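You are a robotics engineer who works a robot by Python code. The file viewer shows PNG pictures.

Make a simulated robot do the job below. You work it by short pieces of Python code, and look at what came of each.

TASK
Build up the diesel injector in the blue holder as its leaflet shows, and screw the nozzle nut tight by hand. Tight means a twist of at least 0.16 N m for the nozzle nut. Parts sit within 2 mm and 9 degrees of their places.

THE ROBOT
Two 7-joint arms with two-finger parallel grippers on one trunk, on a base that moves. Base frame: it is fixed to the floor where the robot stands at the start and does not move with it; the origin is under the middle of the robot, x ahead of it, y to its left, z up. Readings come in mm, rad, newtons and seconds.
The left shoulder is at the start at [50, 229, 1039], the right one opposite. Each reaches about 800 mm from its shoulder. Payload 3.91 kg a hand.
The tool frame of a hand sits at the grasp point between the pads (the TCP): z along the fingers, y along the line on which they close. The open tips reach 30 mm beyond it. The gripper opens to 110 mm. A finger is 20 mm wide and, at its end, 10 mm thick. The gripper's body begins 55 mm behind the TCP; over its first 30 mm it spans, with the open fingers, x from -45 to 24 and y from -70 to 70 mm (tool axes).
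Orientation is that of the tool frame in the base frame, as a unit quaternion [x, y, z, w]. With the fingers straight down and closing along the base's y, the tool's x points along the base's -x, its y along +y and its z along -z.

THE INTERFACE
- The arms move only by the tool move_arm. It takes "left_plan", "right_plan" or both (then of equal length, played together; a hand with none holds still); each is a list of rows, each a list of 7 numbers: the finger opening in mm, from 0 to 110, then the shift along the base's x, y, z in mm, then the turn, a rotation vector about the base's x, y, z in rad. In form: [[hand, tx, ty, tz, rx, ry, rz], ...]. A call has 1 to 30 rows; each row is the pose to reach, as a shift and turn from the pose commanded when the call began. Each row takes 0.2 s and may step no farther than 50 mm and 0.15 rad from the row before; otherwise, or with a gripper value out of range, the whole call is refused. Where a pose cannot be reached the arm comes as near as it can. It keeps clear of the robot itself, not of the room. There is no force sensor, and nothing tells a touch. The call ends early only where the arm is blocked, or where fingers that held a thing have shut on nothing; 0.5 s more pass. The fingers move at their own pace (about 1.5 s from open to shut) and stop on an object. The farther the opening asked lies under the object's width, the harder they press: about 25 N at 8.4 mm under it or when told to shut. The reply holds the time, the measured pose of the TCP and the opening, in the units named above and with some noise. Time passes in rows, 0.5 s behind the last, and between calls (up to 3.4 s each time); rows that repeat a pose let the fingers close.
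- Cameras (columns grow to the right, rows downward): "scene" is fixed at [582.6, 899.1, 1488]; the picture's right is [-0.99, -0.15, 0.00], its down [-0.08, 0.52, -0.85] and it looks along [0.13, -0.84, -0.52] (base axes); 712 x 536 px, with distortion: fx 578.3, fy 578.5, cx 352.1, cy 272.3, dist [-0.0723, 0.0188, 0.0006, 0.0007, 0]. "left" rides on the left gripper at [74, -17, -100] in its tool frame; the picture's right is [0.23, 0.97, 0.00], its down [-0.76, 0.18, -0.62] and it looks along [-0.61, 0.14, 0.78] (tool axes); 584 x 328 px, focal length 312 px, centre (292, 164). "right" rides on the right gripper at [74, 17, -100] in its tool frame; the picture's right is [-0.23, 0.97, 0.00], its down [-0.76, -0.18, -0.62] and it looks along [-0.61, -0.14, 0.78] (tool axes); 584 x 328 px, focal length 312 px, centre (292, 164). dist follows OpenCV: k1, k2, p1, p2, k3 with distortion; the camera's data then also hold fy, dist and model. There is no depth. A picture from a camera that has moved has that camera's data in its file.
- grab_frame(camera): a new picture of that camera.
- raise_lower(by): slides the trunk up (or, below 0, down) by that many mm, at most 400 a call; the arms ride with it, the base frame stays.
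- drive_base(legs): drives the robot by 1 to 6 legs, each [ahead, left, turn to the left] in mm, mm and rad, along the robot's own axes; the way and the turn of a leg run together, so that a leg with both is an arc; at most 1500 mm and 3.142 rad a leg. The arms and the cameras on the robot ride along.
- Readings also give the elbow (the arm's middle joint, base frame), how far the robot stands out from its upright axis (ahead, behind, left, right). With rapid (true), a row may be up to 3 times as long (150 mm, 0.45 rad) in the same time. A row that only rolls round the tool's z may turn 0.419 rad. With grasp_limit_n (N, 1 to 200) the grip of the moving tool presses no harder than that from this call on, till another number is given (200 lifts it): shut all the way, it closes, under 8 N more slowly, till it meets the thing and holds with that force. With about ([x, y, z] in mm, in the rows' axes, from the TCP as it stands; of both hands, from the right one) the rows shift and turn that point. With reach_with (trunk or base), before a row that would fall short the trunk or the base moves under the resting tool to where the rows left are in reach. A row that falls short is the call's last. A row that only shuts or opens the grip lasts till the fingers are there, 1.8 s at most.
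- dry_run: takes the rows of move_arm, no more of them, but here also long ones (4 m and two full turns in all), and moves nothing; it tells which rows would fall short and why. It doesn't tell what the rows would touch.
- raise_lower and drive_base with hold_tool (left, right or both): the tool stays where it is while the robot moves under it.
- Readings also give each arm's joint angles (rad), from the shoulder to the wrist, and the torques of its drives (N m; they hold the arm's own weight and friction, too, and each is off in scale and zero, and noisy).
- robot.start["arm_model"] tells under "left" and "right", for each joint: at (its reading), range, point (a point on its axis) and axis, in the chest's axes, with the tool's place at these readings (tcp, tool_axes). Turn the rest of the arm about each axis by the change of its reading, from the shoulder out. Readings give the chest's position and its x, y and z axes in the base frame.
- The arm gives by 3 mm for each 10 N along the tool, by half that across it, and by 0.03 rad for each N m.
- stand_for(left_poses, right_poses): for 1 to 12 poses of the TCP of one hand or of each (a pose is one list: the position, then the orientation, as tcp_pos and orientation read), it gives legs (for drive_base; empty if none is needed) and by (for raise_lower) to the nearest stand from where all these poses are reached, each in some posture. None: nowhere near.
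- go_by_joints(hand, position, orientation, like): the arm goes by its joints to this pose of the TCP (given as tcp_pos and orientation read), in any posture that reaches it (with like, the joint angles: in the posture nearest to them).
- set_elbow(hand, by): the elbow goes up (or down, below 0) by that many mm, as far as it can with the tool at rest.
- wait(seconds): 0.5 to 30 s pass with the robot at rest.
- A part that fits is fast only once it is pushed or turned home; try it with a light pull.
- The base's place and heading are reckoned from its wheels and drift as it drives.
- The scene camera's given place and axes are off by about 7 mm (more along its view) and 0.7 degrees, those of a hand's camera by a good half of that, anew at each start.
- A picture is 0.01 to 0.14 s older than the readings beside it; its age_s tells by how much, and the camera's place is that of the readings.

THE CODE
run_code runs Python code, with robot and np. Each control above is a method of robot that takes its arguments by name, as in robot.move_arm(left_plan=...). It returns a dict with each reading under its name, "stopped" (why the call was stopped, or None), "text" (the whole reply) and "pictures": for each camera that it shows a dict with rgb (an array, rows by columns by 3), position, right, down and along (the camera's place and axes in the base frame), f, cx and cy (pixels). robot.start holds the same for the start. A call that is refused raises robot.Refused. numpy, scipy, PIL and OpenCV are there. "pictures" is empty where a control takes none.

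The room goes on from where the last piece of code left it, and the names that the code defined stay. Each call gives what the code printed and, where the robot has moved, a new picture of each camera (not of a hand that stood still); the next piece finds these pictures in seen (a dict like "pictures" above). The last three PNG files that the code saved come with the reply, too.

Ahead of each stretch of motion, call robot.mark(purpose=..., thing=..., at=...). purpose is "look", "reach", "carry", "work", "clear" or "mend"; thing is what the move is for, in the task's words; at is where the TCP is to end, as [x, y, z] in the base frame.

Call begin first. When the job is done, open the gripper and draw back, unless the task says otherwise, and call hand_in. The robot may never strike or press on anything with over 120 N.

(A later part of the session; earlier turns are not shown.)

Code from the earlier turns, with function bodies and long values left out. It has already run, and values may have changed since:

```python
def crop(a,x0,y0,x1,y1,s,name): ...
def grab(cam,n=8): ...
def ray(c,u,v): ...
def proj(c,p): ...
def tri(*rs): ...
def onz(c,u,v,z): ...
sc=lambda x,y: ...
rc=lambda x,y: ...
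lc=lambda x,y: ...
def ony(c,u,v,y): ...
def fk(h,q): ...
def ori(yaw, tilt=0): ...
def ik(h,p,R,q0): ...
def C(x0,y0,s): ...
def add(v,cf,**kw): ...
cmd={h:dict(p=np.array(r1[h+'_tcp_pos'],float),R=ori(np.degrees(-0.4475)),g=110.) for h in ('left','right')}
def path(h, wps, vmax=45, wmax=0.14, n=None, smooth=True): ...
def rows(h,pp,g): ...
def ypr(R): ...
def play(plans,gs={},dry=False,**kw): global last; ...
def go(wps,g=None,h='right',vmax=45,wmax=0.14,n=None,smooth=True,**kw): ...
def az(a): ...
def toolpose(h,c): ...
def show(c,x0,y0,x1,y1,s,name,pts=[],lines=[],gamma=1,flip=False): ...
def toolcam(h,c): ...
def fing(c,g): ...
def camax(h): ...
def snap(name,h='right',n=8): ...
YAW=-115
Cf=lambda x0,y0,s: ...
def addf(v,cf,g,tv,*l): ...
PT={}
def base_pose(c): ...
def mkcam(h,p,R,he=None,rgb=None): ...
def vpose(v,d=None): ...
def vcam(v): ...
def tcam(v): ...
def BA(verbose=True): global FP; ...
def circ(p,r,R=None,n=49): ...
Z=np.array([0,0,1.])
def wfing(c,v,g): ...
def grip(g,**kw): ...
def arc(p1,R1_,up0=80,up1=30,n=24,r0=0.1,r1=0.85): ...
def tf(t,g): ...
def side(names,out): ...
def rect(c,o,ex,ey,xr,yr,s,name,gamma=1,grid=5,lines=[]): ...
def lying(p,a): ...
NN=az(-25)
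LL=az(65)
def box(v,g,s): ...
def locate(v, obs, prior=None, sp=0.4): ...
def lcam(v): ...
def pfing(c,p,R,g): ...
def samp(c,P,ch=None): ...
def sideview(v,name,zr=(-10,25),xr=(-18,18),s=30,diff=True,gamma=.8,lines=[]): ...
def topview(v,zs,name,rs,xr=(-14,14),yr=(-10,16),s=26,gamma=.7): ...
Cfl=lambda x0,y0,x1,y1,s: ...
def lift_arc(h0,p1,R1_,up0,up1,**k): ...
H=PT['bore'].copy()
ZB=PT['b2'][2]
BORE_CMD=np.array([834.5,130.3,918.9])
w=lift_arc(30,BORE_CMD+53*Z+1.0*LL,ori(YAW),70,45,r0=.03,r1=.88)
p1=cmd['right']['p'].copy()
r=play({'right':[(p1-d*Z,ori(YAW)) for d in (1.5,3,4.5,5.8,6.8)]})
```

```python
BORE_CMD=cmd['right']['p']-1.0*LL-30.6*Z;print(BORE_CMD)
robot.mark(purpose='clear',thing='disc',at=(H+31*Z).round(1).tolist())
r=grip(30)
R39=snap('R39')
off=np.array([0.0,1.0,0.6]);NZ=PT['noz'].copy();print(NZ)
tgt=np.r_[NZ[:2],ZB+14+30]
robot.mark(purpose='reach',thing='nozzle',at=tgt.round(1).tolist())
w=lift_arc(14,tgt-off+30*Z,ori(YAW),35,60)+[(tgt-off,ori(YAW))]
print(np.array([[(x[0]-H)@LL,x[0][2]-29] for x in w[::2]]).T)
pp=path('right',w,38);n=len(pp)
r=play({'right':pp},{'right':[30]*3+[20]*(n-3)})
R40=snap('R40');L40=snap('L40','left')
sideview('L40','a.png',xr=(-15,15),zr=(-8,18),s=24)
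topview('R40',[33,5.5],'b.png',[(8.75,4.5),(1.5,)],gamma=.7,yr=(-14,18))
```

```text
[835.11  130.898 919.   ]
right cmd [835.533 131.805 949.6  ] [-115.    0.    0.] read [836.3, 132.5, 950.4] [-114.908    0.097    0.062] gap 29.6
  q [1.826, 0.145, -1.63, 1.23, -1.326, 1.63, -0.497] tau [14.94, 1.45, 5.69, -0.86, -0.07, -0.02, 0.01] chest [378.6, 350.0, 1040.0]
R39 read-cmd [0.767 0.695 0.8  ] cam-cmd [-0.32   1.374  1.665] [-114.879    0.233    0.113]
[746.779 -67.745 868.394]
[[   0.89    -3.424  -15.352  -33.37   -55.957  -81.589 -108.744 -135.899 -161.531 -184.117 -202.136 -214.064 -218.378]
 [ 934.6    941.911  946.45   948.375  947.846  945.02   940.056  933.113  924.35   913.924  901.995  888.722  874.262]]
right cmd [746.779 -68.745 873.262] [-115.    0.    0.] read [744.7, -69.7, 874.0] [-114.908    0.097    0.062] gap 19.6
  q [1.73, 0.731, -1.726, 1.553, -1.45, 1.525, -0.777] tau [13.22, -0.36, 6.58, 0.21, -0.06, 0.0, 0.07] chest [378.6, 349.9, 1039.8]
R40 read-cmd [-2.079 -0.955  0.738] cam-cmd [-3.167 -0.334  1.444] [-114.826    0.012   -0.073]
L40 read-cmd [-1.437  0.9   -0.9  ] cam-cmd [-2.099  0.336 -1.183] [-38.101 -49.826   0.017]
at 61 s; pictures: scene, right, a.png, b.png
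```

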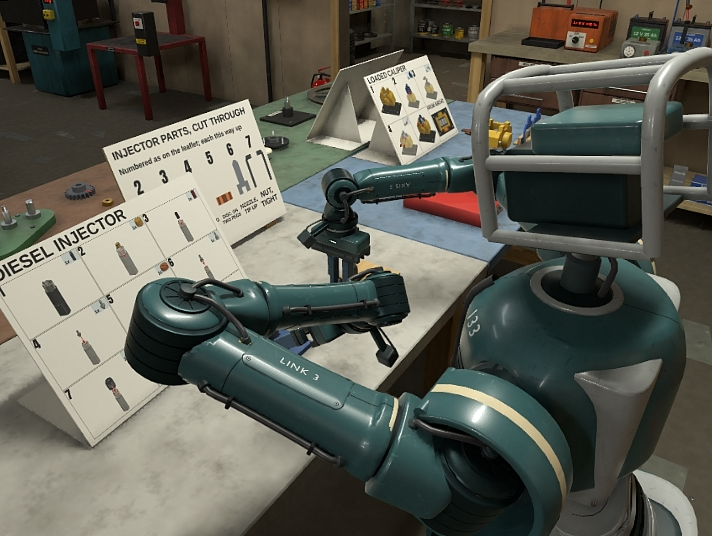

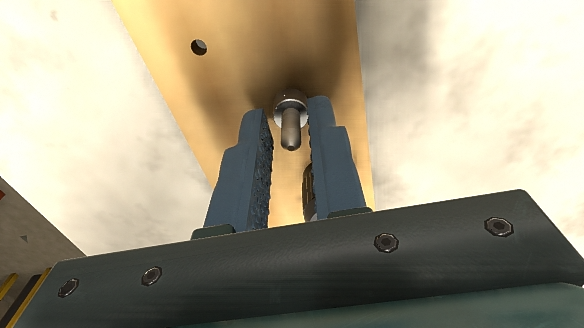

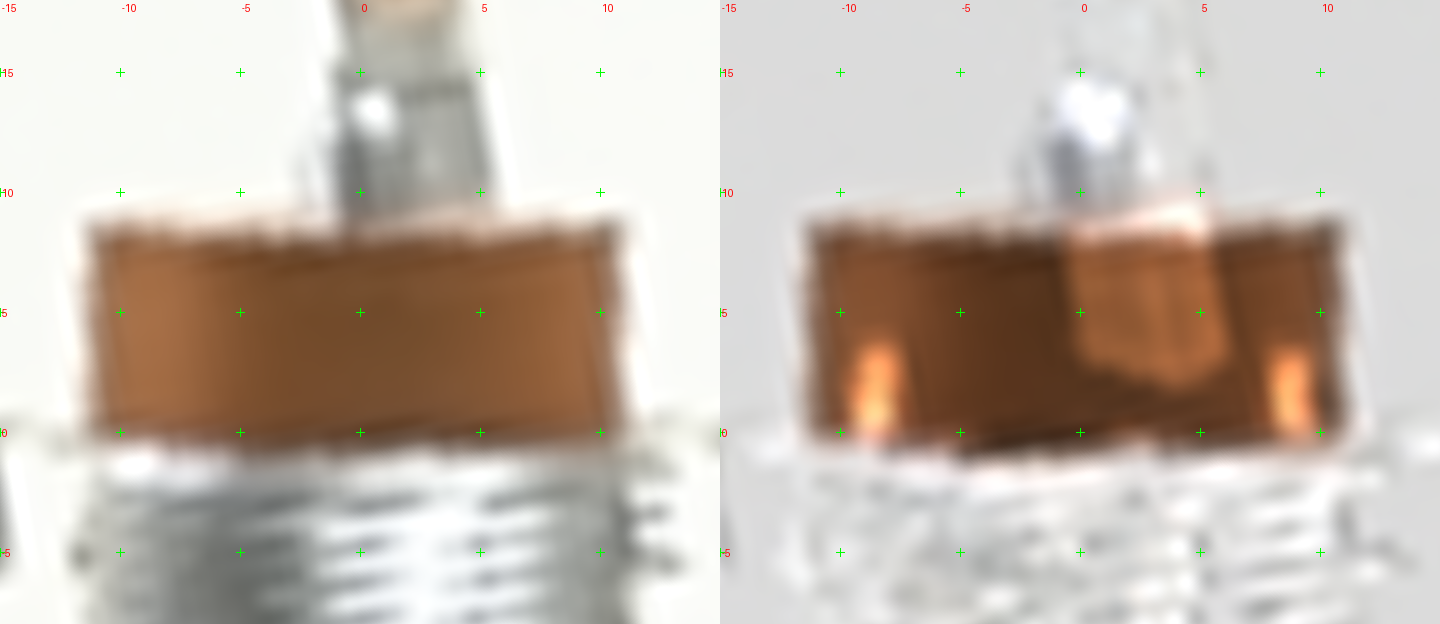

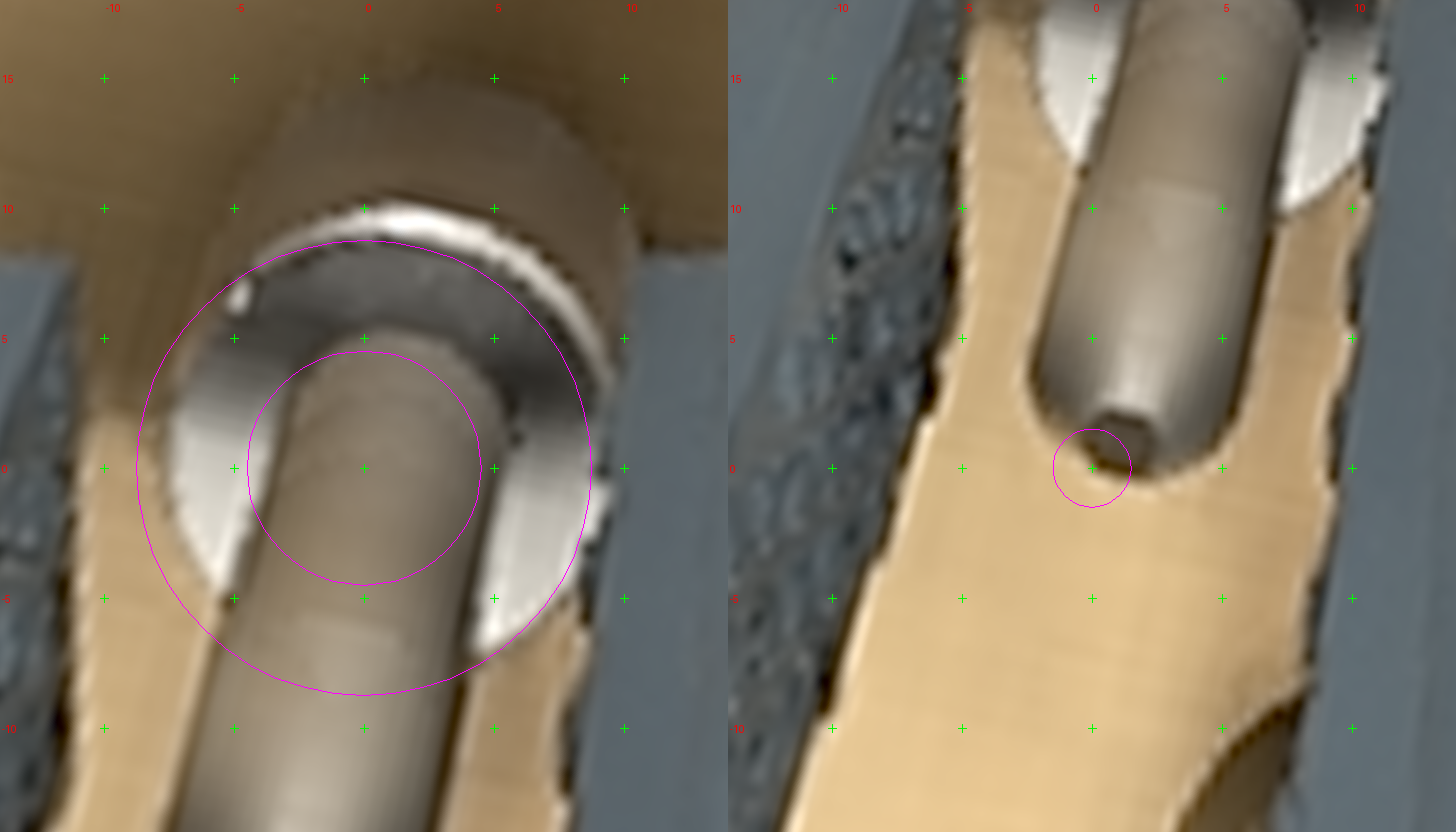

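```python
Rc=cmd['right']['R']
r=play({'right':[(cmd['right']['p']+Rc.apply([0.6,0.8,0]),Rc)]*2},{'right':[14,6.2]})
R41=snap('R41')
assert 8<r['right_finger_gap']<9.6
robot.mark(purpose='carry',thing='nozzle',at=(H+53*Z).round(1).tolist())
w=lift_arc(10,BORE_CMD+65*Z-0.3*NN,ori(YAW),100,40)
print(np.array([[(x[0]-H)@LL,x[0][2]-44] for x in w[::2]]).T)
r=go(w,vmax=30);print(r['time_s'])
R42=snap('R42');L42=snap('L42','left')
sideview('L42','a.png',xr=(-15,15),zr=(-2,40),s=24)
topview('R42',[56,33],'b.png',[(3.1,11.25),(8.75,4.5)],gamma=.7,yr=(-14,18))
```

```text
right cmd [747.758 -68.539 873.262] [-115.    0.    0.] read [747.5, -68.3, 873.8] [-114.908    0.097    0.062] gap 8.1
  q [1.73, 0.726, -1.726, 1.545, -1.45, 1.525, -0.777] tau [13.4, -0.89, 6.45, -0.6, -0.06, 0.04, 0.02] chest [378.5, 350.0, 1039.8]
R41 read-cmd [-0.258  0.239  0.538] cam-cmd [-0.42  -0.118  1.14 ] [-114.801   -0.07    -0.036]
[[-217.778 -213.495 -201.654 -183.767 -161.345 -135.9   -108.944  -81.987  -56.542  -34.12   -16.233   -4.393   -0.11 ]
 [ 839.262  863.015  884.224  902.815  918.713  931.843  942.131  949.502  953.883  955.197  953.371  948.33   940.   ]]
right cmd [834.838 131.025 984.   ] [-115.    0.    0.] read [835.5, 133.7, 983.2] [-114.908   -0.062    0.097] gap 8.0
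  q [1.883, 0.129, -1.611, 1.185, -1.285, 1.689, -0.518] tau [14.52, 1.67, 5.51, -0.7, -0.04, -0.06, -0.01] chest [379.1, 350.2, 1039.4]
64.1
R42 read-cmd [ 0.662  2.675 -0.8  ] cam-cmd [-1.717  1.413  0.773] [-114.832   -0.134    0.004]
L42 read-cmd [-1.437  1.    -0.9  ] cam-cmd [-2.115  0.308 -1.185] [-38.113 -49.825   0.013]
at 64 s; pictures: scene, right, a.png, b.png
```

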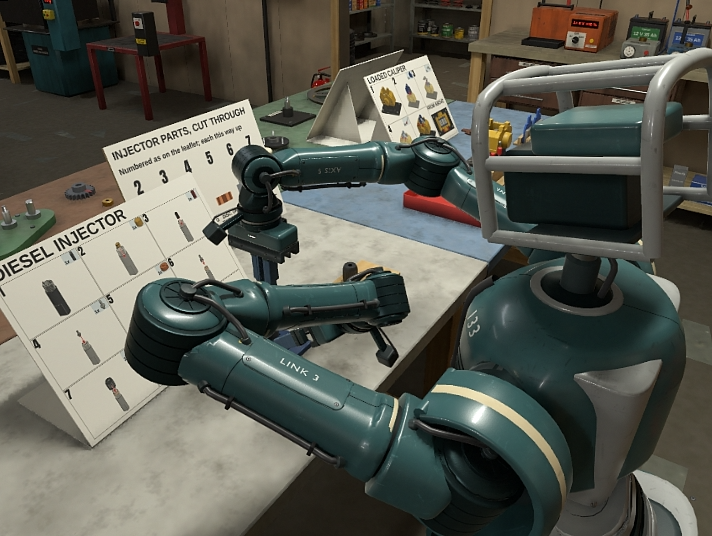

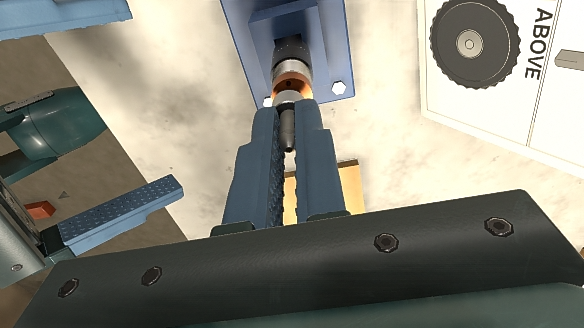

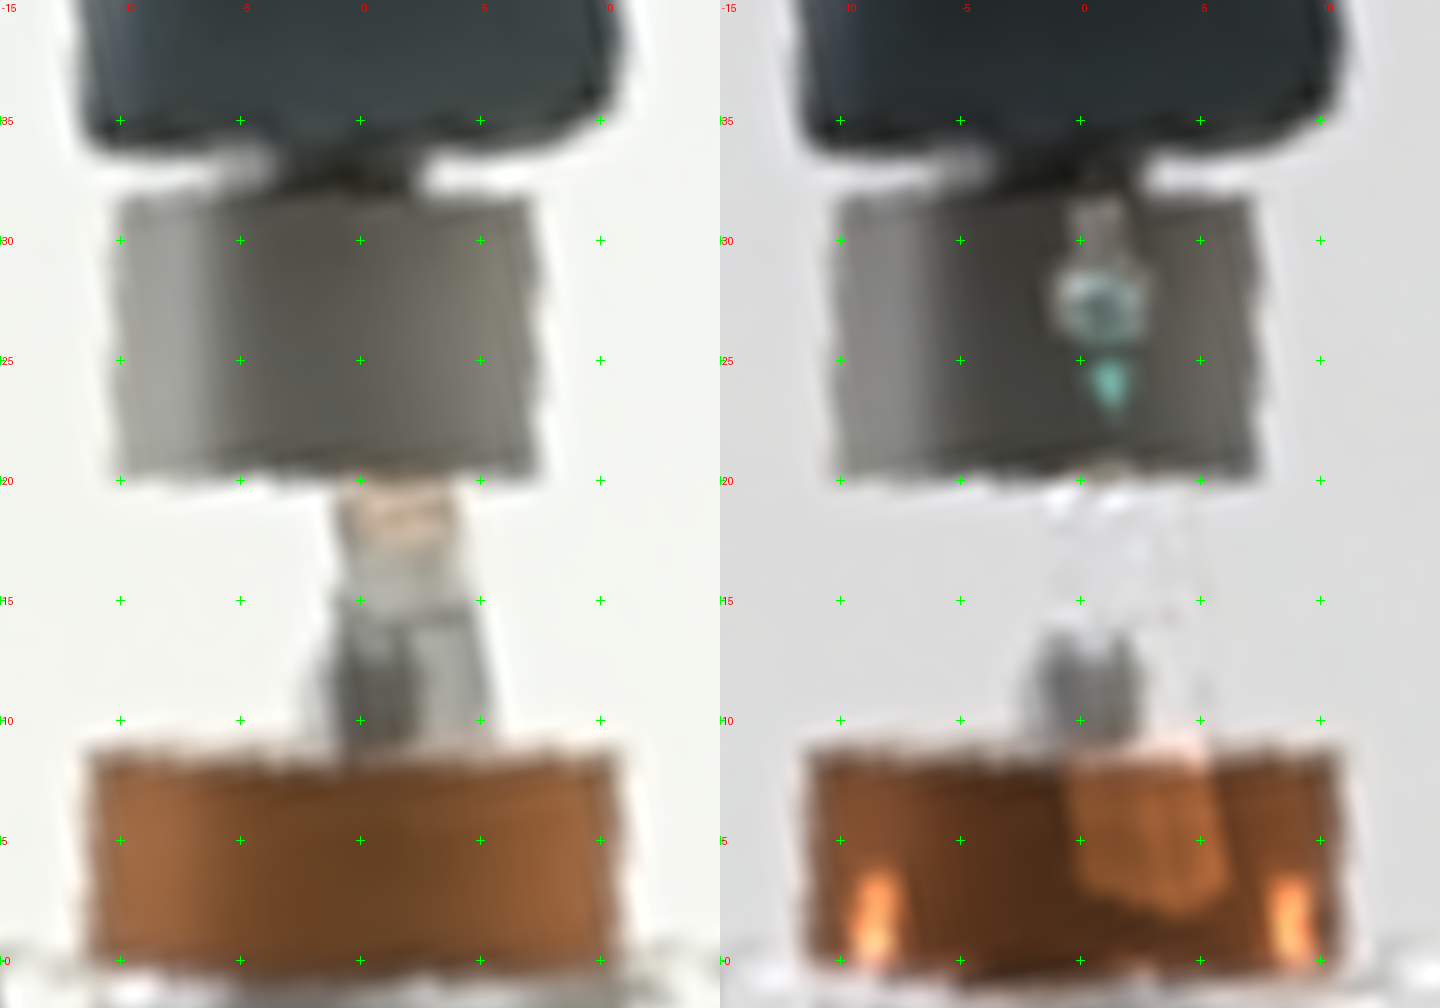

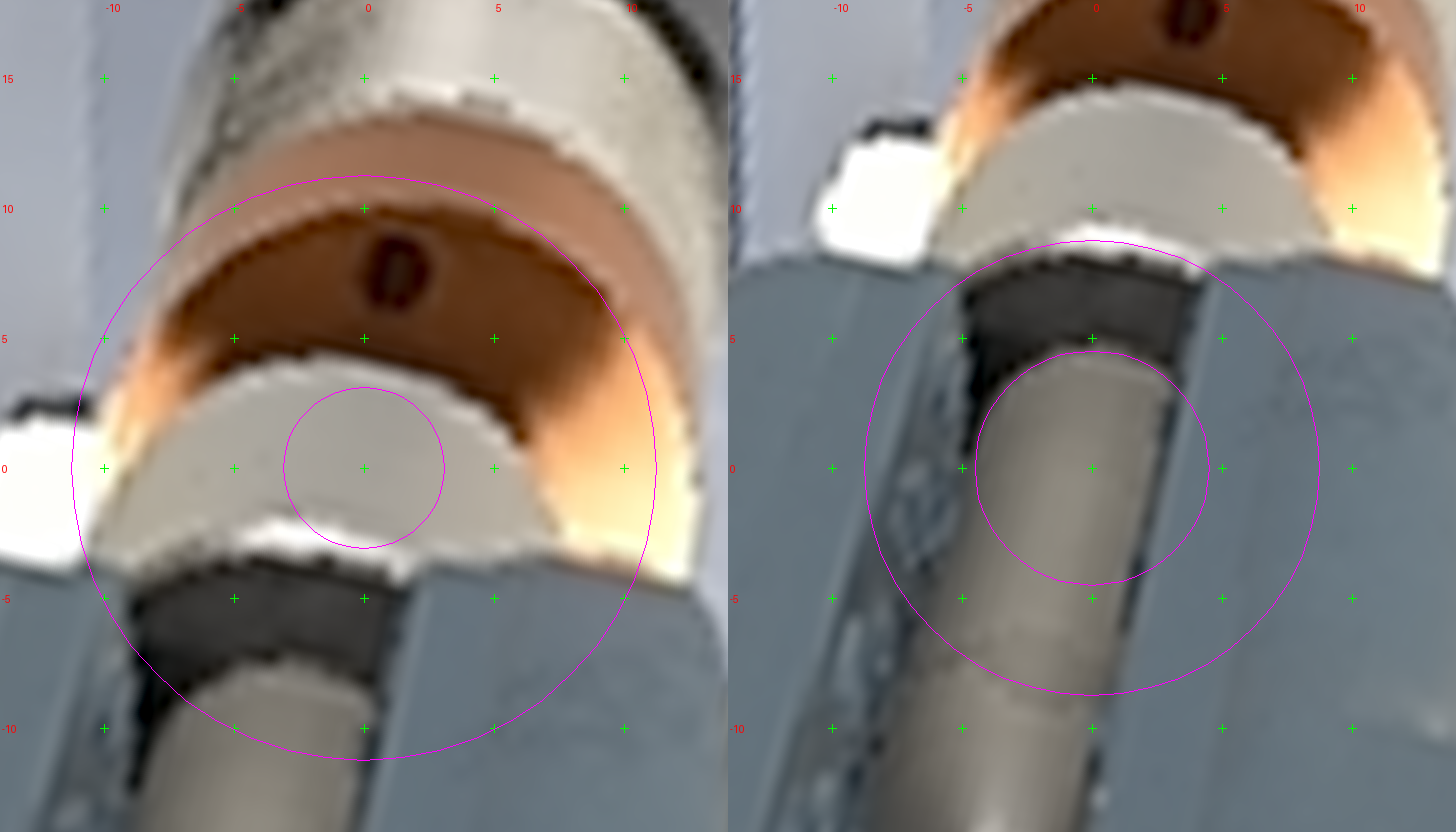

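```python
p1=cmd['right']['p']-1.15*LL+1.2*NN
r=go([(p1-4*Z,ori(YAW))],n=2)
R43=snap('R43');L43=snap('L43','left')
sideview('L43','a.png',xr=(-15,15),zr=(4,32),s=24)
topview('R43',[51.3,44],'b.png',[(3.1,11.25),(8.9,)],gamma=.7,yr=(-6,18))
```

```text
right cmd [835.44  129.476 980.   ] [-115.    0.    0.] read [835.5, 130.3, 979.9] [-114.908    0.062   -0.097] gap 8.0
  q [1.876, 0.134, -1.614, 1.19, -1.288, 1.682, -0.52] tau [14.67, 1.81, 5.29, -0.8, -0.02, -0.07, 0.0] chest [379.1, 350.2, 1039.4]
R43 read-cmd [ 0.06   0.824 -0.1  ] cam-cmd [-1.026 -0.307  0.537] [-114.869   -0.022   -0.027]
L43 read-cmd [-1.437  1.    -0.9  ] cam-cmd [-2.105  0.425 -1.185] [-38.098 -49.826   0.006]
at 65 s; pictures: scene, right, a.png, b.png
```

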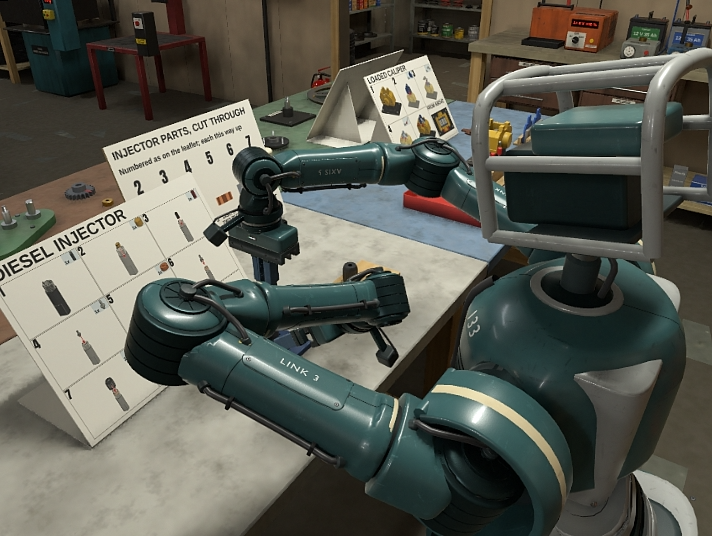

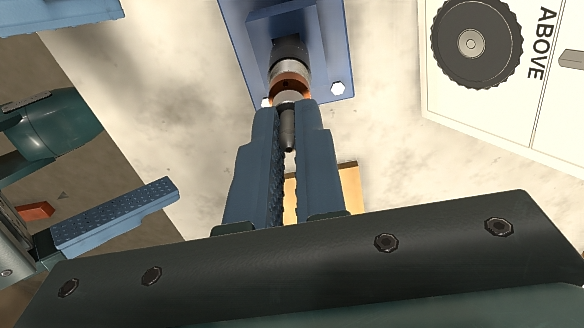

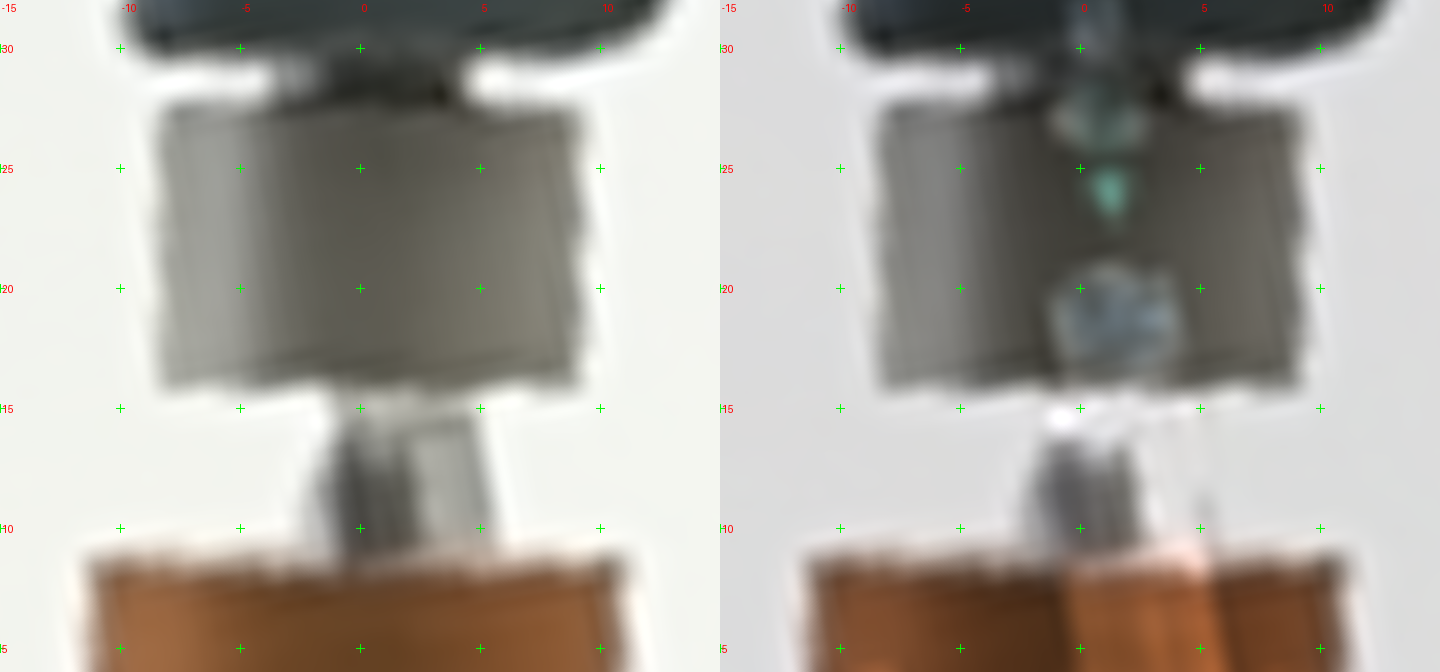

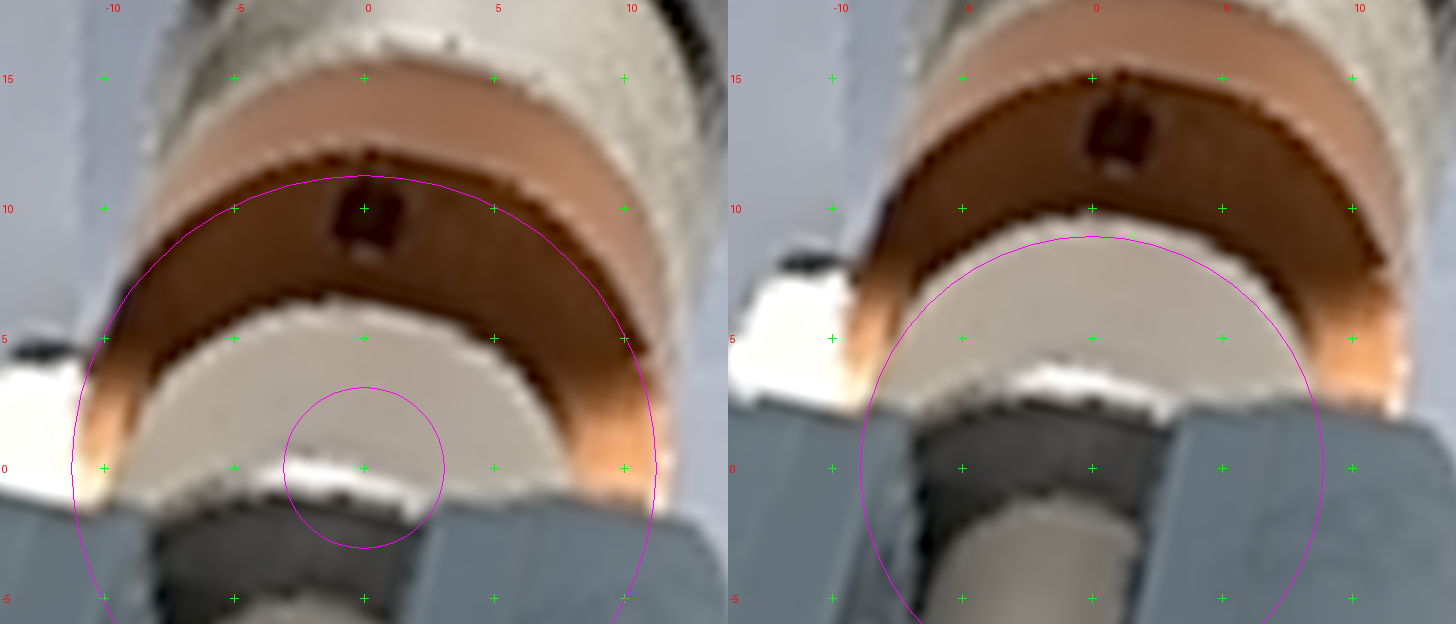

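```python
p1=cmd['right']['p']+0.25*LL
r=play({'right':[(p1-d*Z,ori(YAW)) for d in (1.6,3.6,5.6,7.1)]});print(r['time_s'])
R44=snap('R44');L44=snap('L44','left')
sideview('L44','a.png',xr=(-15,15),zr=(-2,28),s=24)
topview('R44',[44.2],'b.png',[(8.9,11.25)],gamma=.7,yr=(-6,18))
```

```text
right cmd [835.545 129.702 972.9  ] [-115.    0.    0.] read [835.4, 131.0, 973.5] [-114.908    0.097    0.062] gap 8.0
  q [1.866, 0.138, -1.618, 1.199, -1.295, 1.67, -0.517] tau [14.37, 1.99, 5.47, -0.79, -0.04, -0.02, 0.02] chest [379.1, 350.2, 1039.4]
65.8
R44 read-cmd [-0.145  1.298  0.6  ] cam-cmd [-1.528  0.477  1.542] [-114.858   -0.042    0.04 ]
L44 read-cmd [-1.437  1.    -0.9  ] cam-cmd [-2.105  0.425 -1.185] [-38.098 -49.826   0.006]
at 66 s; pictures: scene, right, a.png, b.png
```

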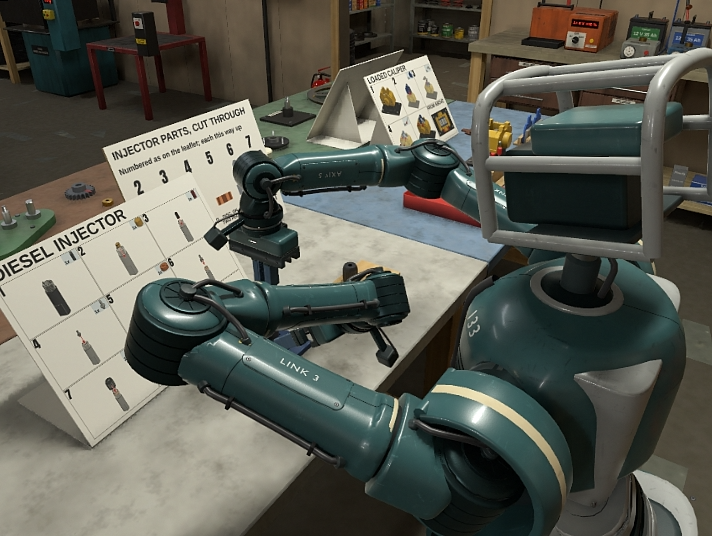

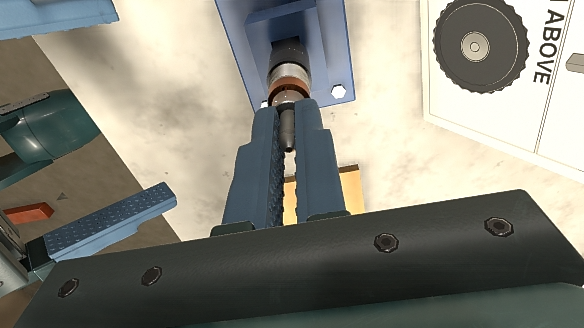

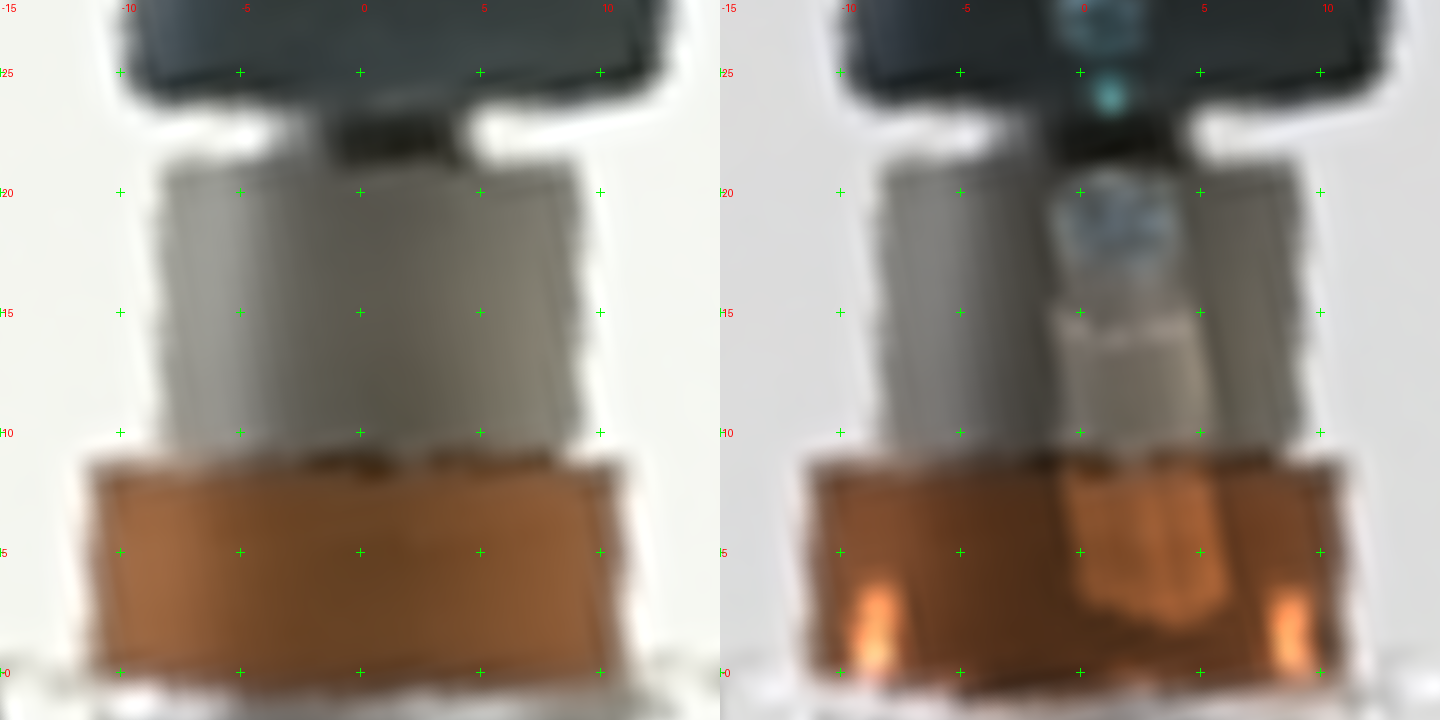

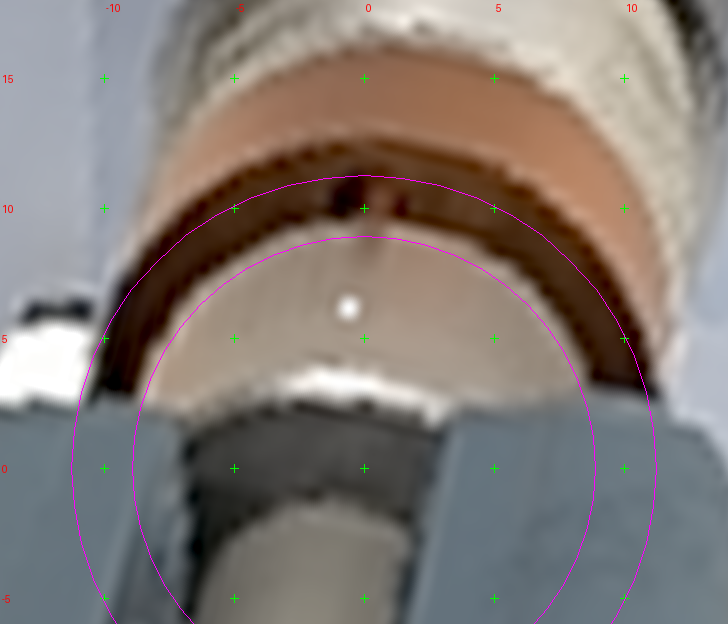

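```python
robot.mark(purpose='clear',thing='nozzle',at=(H+54*Z).round(1).tolist())
r=grip(24)
R45=snap('R45')
NU=PT['nut'].copy();off=np.array([-0.6,0.4,0.6])
tgt=np.r_[NU[:2],ZB+9+30]
robot.mark(purpose='reach',thing='nozzle nut',at=tgt.round(1).tolist())
w=lift_arc(27,tgt-off+40*Z,ori(-48),22,65,r0=.15,r1=.95)+[(tgt-off,ori(-48))]
print(np.array([[(x[0]-H)@LL,x[0][2]-29] for x in w[::2]]).T)
r=go(w,g=45,vmax=36)
R46=snap('R46');L46=snap('L46','left')
sideview('L46','a.png',xr=(-18,18),zr=(-22,52),s=14)
topview('R46',[0.6,39],'b.png',[(4.75,12),(15,)],gamma=.6,yr=(-20,24),xr=(-24,24),s=15)
```

```text
right cmd [835.545 129.702 972.9  ] [-115.    0.    0.] read [835.9, 129.5, 972.3] [-114.908    0.035    0.158] gap 23.8
  q [1.866, 0.14, -1.618, 1.199, -1.295, 1.672, -0.518] tau [14.39, 1.33, 5.72, -0.84, 0.0, -0.01, 0.03] chest [379.1, 350.2, 1039.4]
R45 read-cmd [ 0.355 -0.202 -0.6  ] cam-cmd [-1.613  0.311  0.976] [-114.983    0.041   -0.096]
[[  -1.01    -6.324  -21.016  -43.21   -71.03  -102.602 -136.049 -169.496 -201.068 -228.889 -251.083 -265.774 -271.088]
 [ 970.9    974.96   976.265  975.003  971.364  965.536  957.706  948.064  936.798  924.096  910.147  895.14   879.262]]
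right cmd [ 734.202 -121.039  868.262] [-48.   0.   0.] read [735.0, -119.3, 869.4] [-47.902   0.314  -0.14 ] gap 44.7
  q [1.667, 0.806, -1.651, 1.48, -1.503, 1.571, -2.082] tau [13.17, 0.42, 6.08, -0.05, -0.03, 0.03, 0.05] chest [378.4, 349.0, 1040.1]
R46 read-cmd [0.798 1.739 1.138] cam-cmd [1.636 0.712 1.468] [-47.907   0.162  -0.135]
L46 read-cmd [-1.537  1.5    1.   ] cam-cmd [-2.11   0.425 -0.258] [-37.902 -49.814  -0.24 ]
at 70 s; pictures: scene, right, a.png, b.png
```

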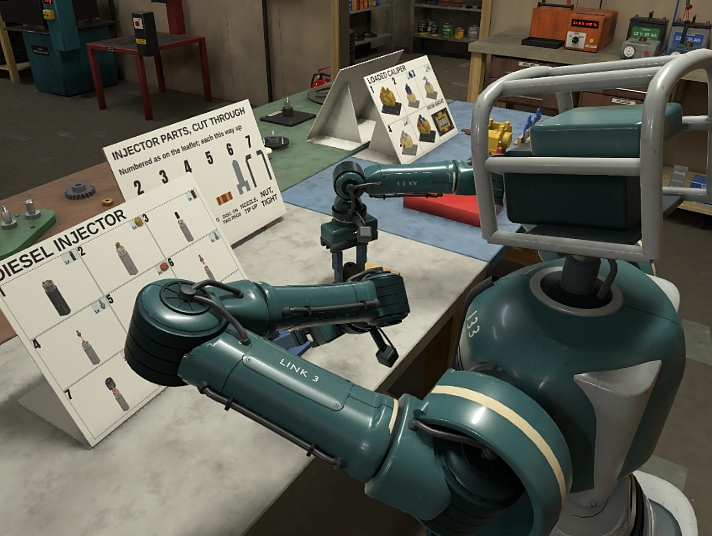

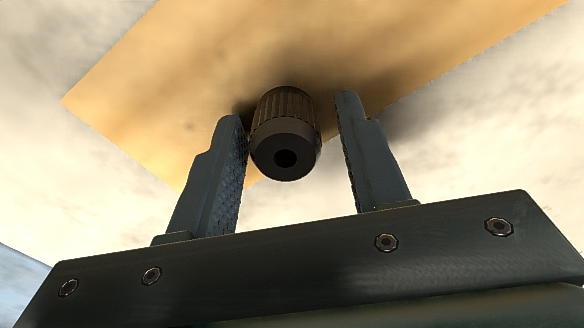

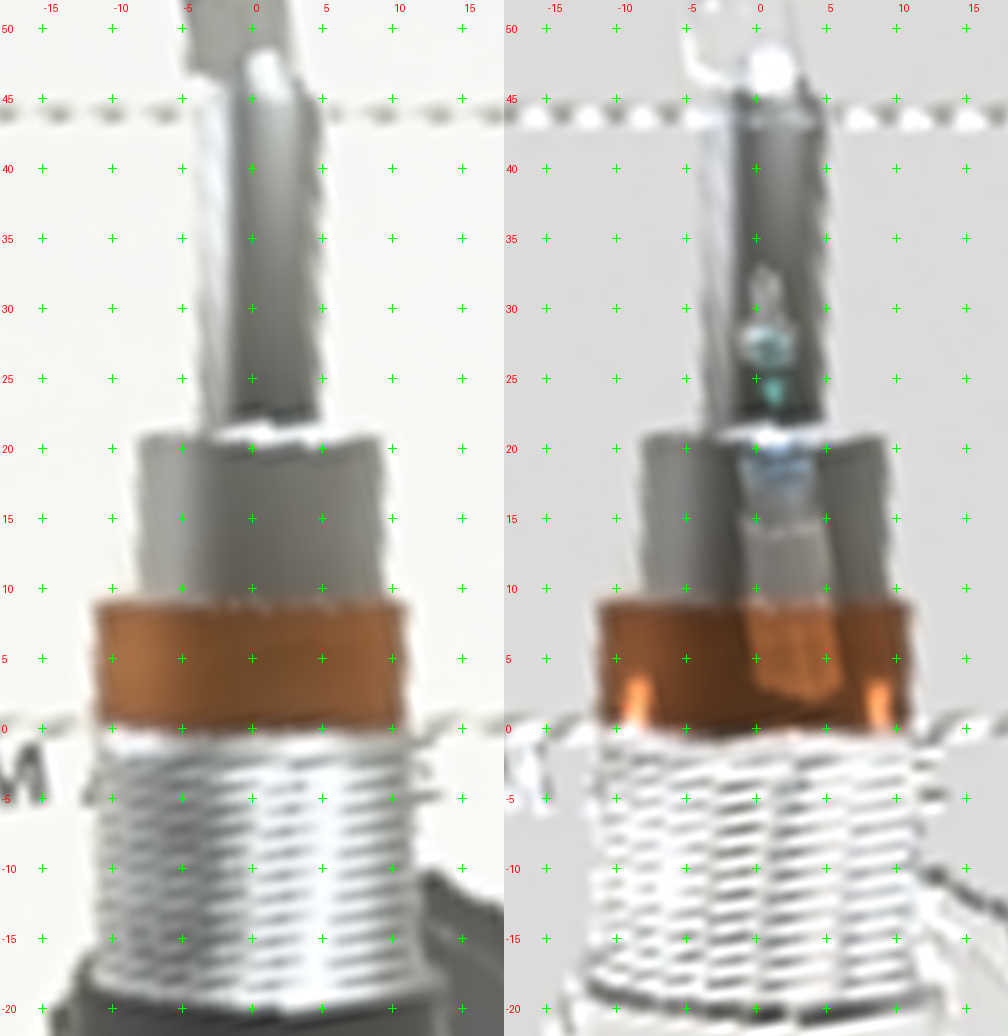

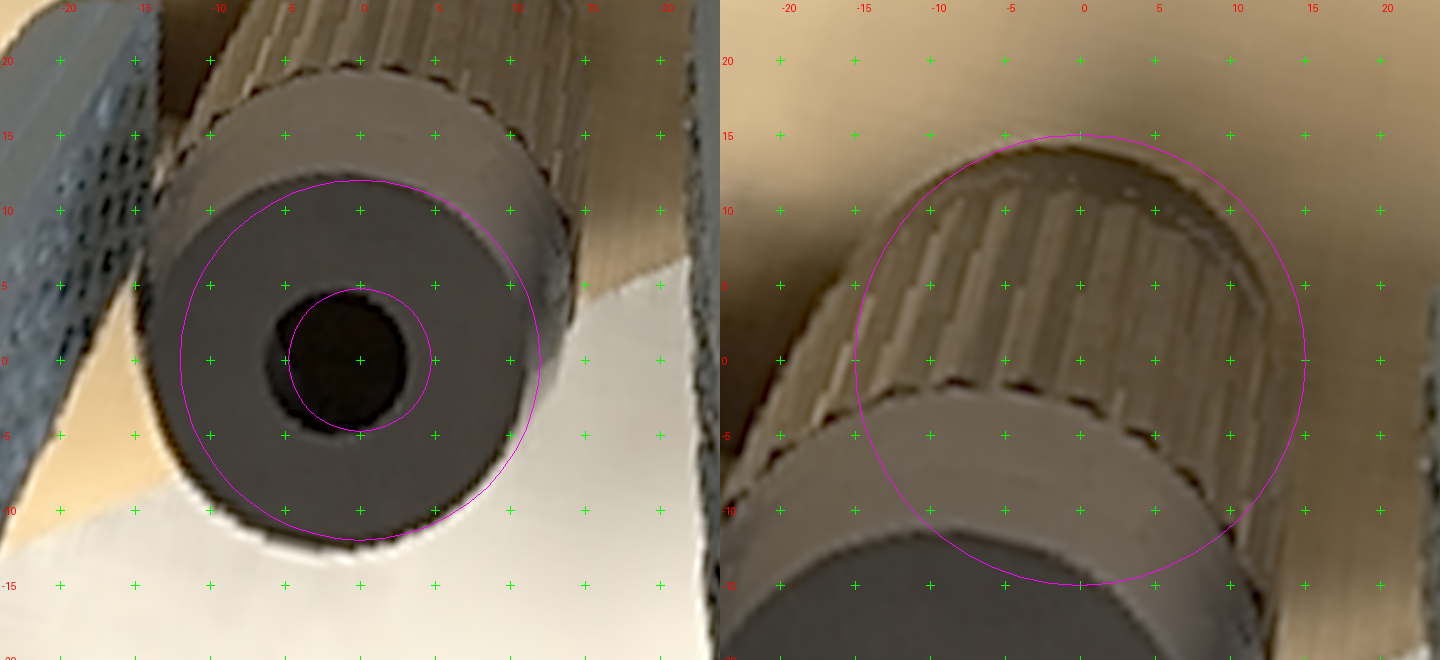

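```python
Rc=cmd['right']['R']
r=play({'right':[(cmd['right']['p']+Rc.apply([-0.6,-1.3,0]),Rc)]*2},{'right':[37,25.5]})
R47=snap('R47')
topview('R47',[1,39.4],'b.png',[(4.75,12.5),(14.5,)],gamma=.6,yr=(-20,24),xr=(-24,24),s=15)
BORE_CMD=np.array([835.0,130.3,919.0])
pp=[(cmd['right']['p']+130*Z,Rc),(BORE_CMD+94*Z,ori(15)),(BORE_CMD+36*Z,ori(15))]+[(BORE_CMD+(34-i)*Z,ori(15-40*i)) for i in range(1,9)]
play({'right':pp},dry=True)
```

```text
right cmd [ 733.637 -122.355  868.262] [-48.   0.   0.] read [733.2, -121.4, 868.6] [-47.902   0.209  -0.093] gap 29.8
  q [1.663, 0.813, -1.649, 1.482, -1.504, 1.569, -2.086] tau [13.13, 0.22, 6.24, 0.19, -0.07, 0.05, 0.05] chest [378.2, 349.0, 1040.4]
R47 read-cmd [-0.437  0.955  0.338] cam-cmd [-0.098  1.335  1.527] [-47.899   0.205  -0.18 ]
right hand would fall short: row 10, 11 (row 10: joint 7 at its end (1 is at the shoulder); short by 1.0 mm and 1.134 rad; another posture of the arm reaches the last pose; with reach_with the robot looks for a place from which the rows are in reach)
at 71 s; pictures: scene, right, b.png
```

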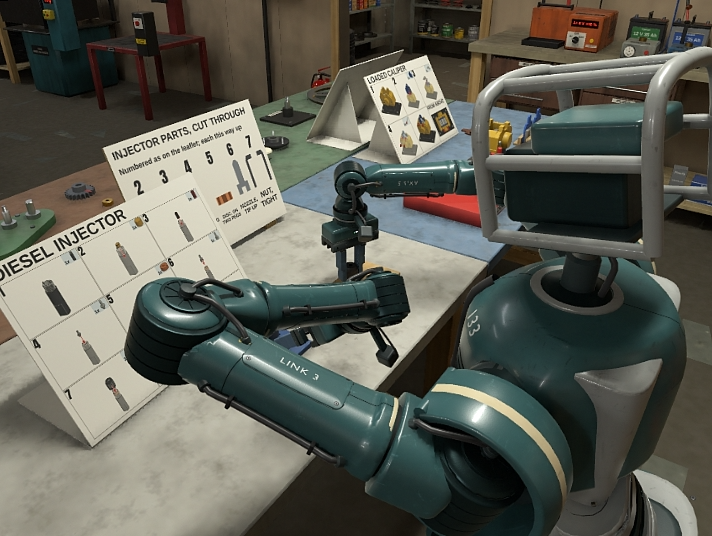

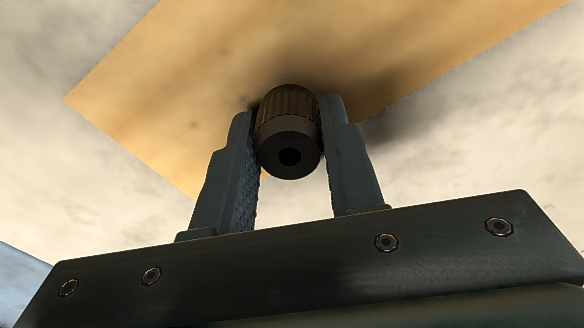

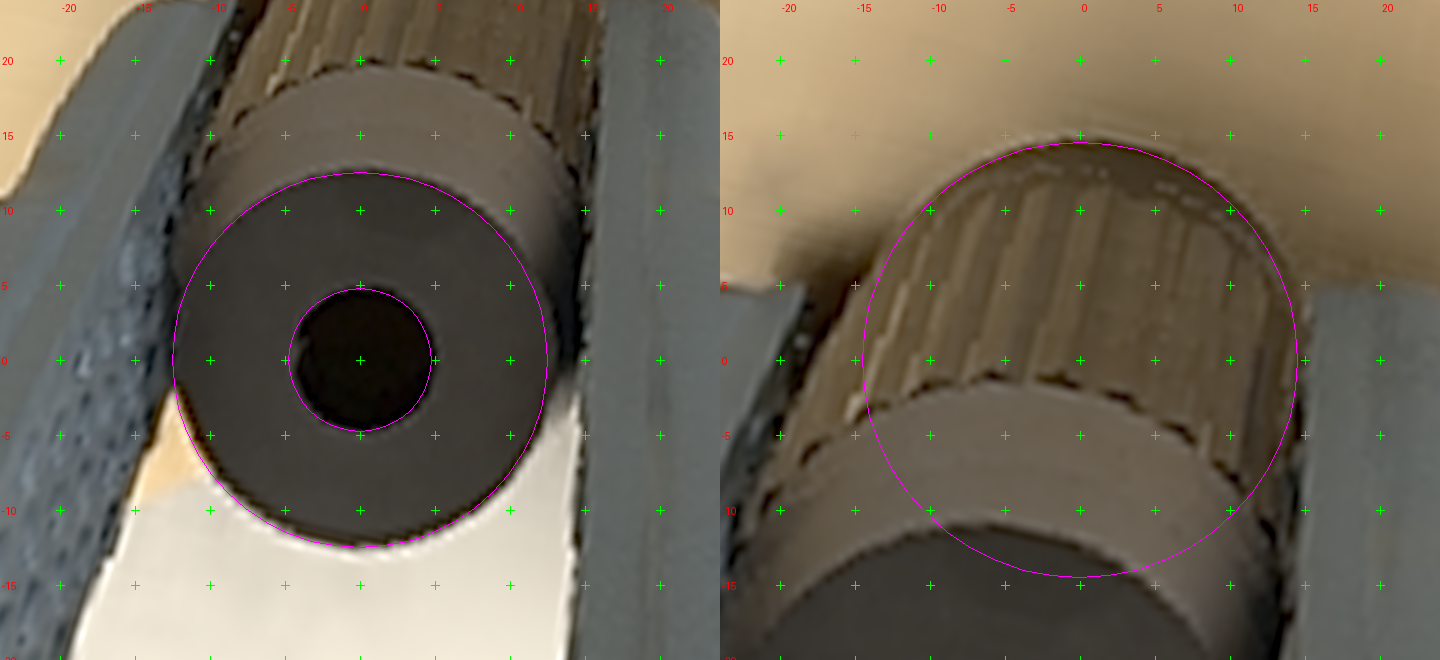

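```python
p0=cmd['right']['p']
rw=[[25.5,0,0,130,0,0,0]]+[[25.5,*map(float,BORE_CMD+z*Z-p0),0,0,float(np.radians(y+48))] for z,y in [(94,15),(36,15)]+[(34-i,15-40*i) for i in range(1,9)]]
t=robot.dry_run(right_plan=rw)['text'];print(t)
if 'every row is in reach' in t:
    robot.mark(purpose='carry',thing='nozzle nut',at=(H+36*Z).round(1).tolist())
    w=lift_arc(8,BORE_CMD+96*Z-0.5*LL,ori(15),125,40,r0=.1,r1=.85)
    print(np.array([[(x[0]-H)@LL,x[0][2]-39-H[2]] for x in w[::2]]).T)
    r=go(w,vmax=34)
    R48=snap('R48');L48=snap('L48','left')
    sideview('L48','a.png',xr=(-22,22),zr=(-4,68),s=14,diff=False)
    topview('R48',[87.4,75.4],'b.png',[(11.25,),(8.9,)],gamma=.7,yr=(-14,20),xr=(-16,16),s=22)
```

```text
every row is in reach
[[-272.519 -267.181 -252.422 -230.126 -202.177 -170.46  -136.859 -103.258  -71.541  -43.592  -21.296   -6.537   -1.198]
 [ -82.331  -52.579  -25.874   -2.294   18.082   35.177   48.913   59.211   65.993   69.182   68.7     64.467   56.407]]
right cmd [ 834.789  129.847 1015.   ] [15.  0.  0.] read [834.7, 131.0, 1016.1] [14.946  0.257 -0.198] gap 29.8
  q [1.862, 0.108, -1.471, 1.129, -1.361, 1.813, -2.793] tau [14.82, 1.94, 5.75, -0.35, 0.03, 0.04, -0.01] chest [378.2, 348.9, 1040.2]
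R48 read-cmd [-0.089  1.153  1.1  ] cam-cmd [-0.136  3.315  0.272] [15.001  0.219 -0.185]
L48 read-cmd [-0.837  1.4    0.   ] cam-cmd [-1.6    0.736 -0.657] [-38.235 -49.927   0.058]
at 74 s; pictures: scene, right, a.png, b.png
```

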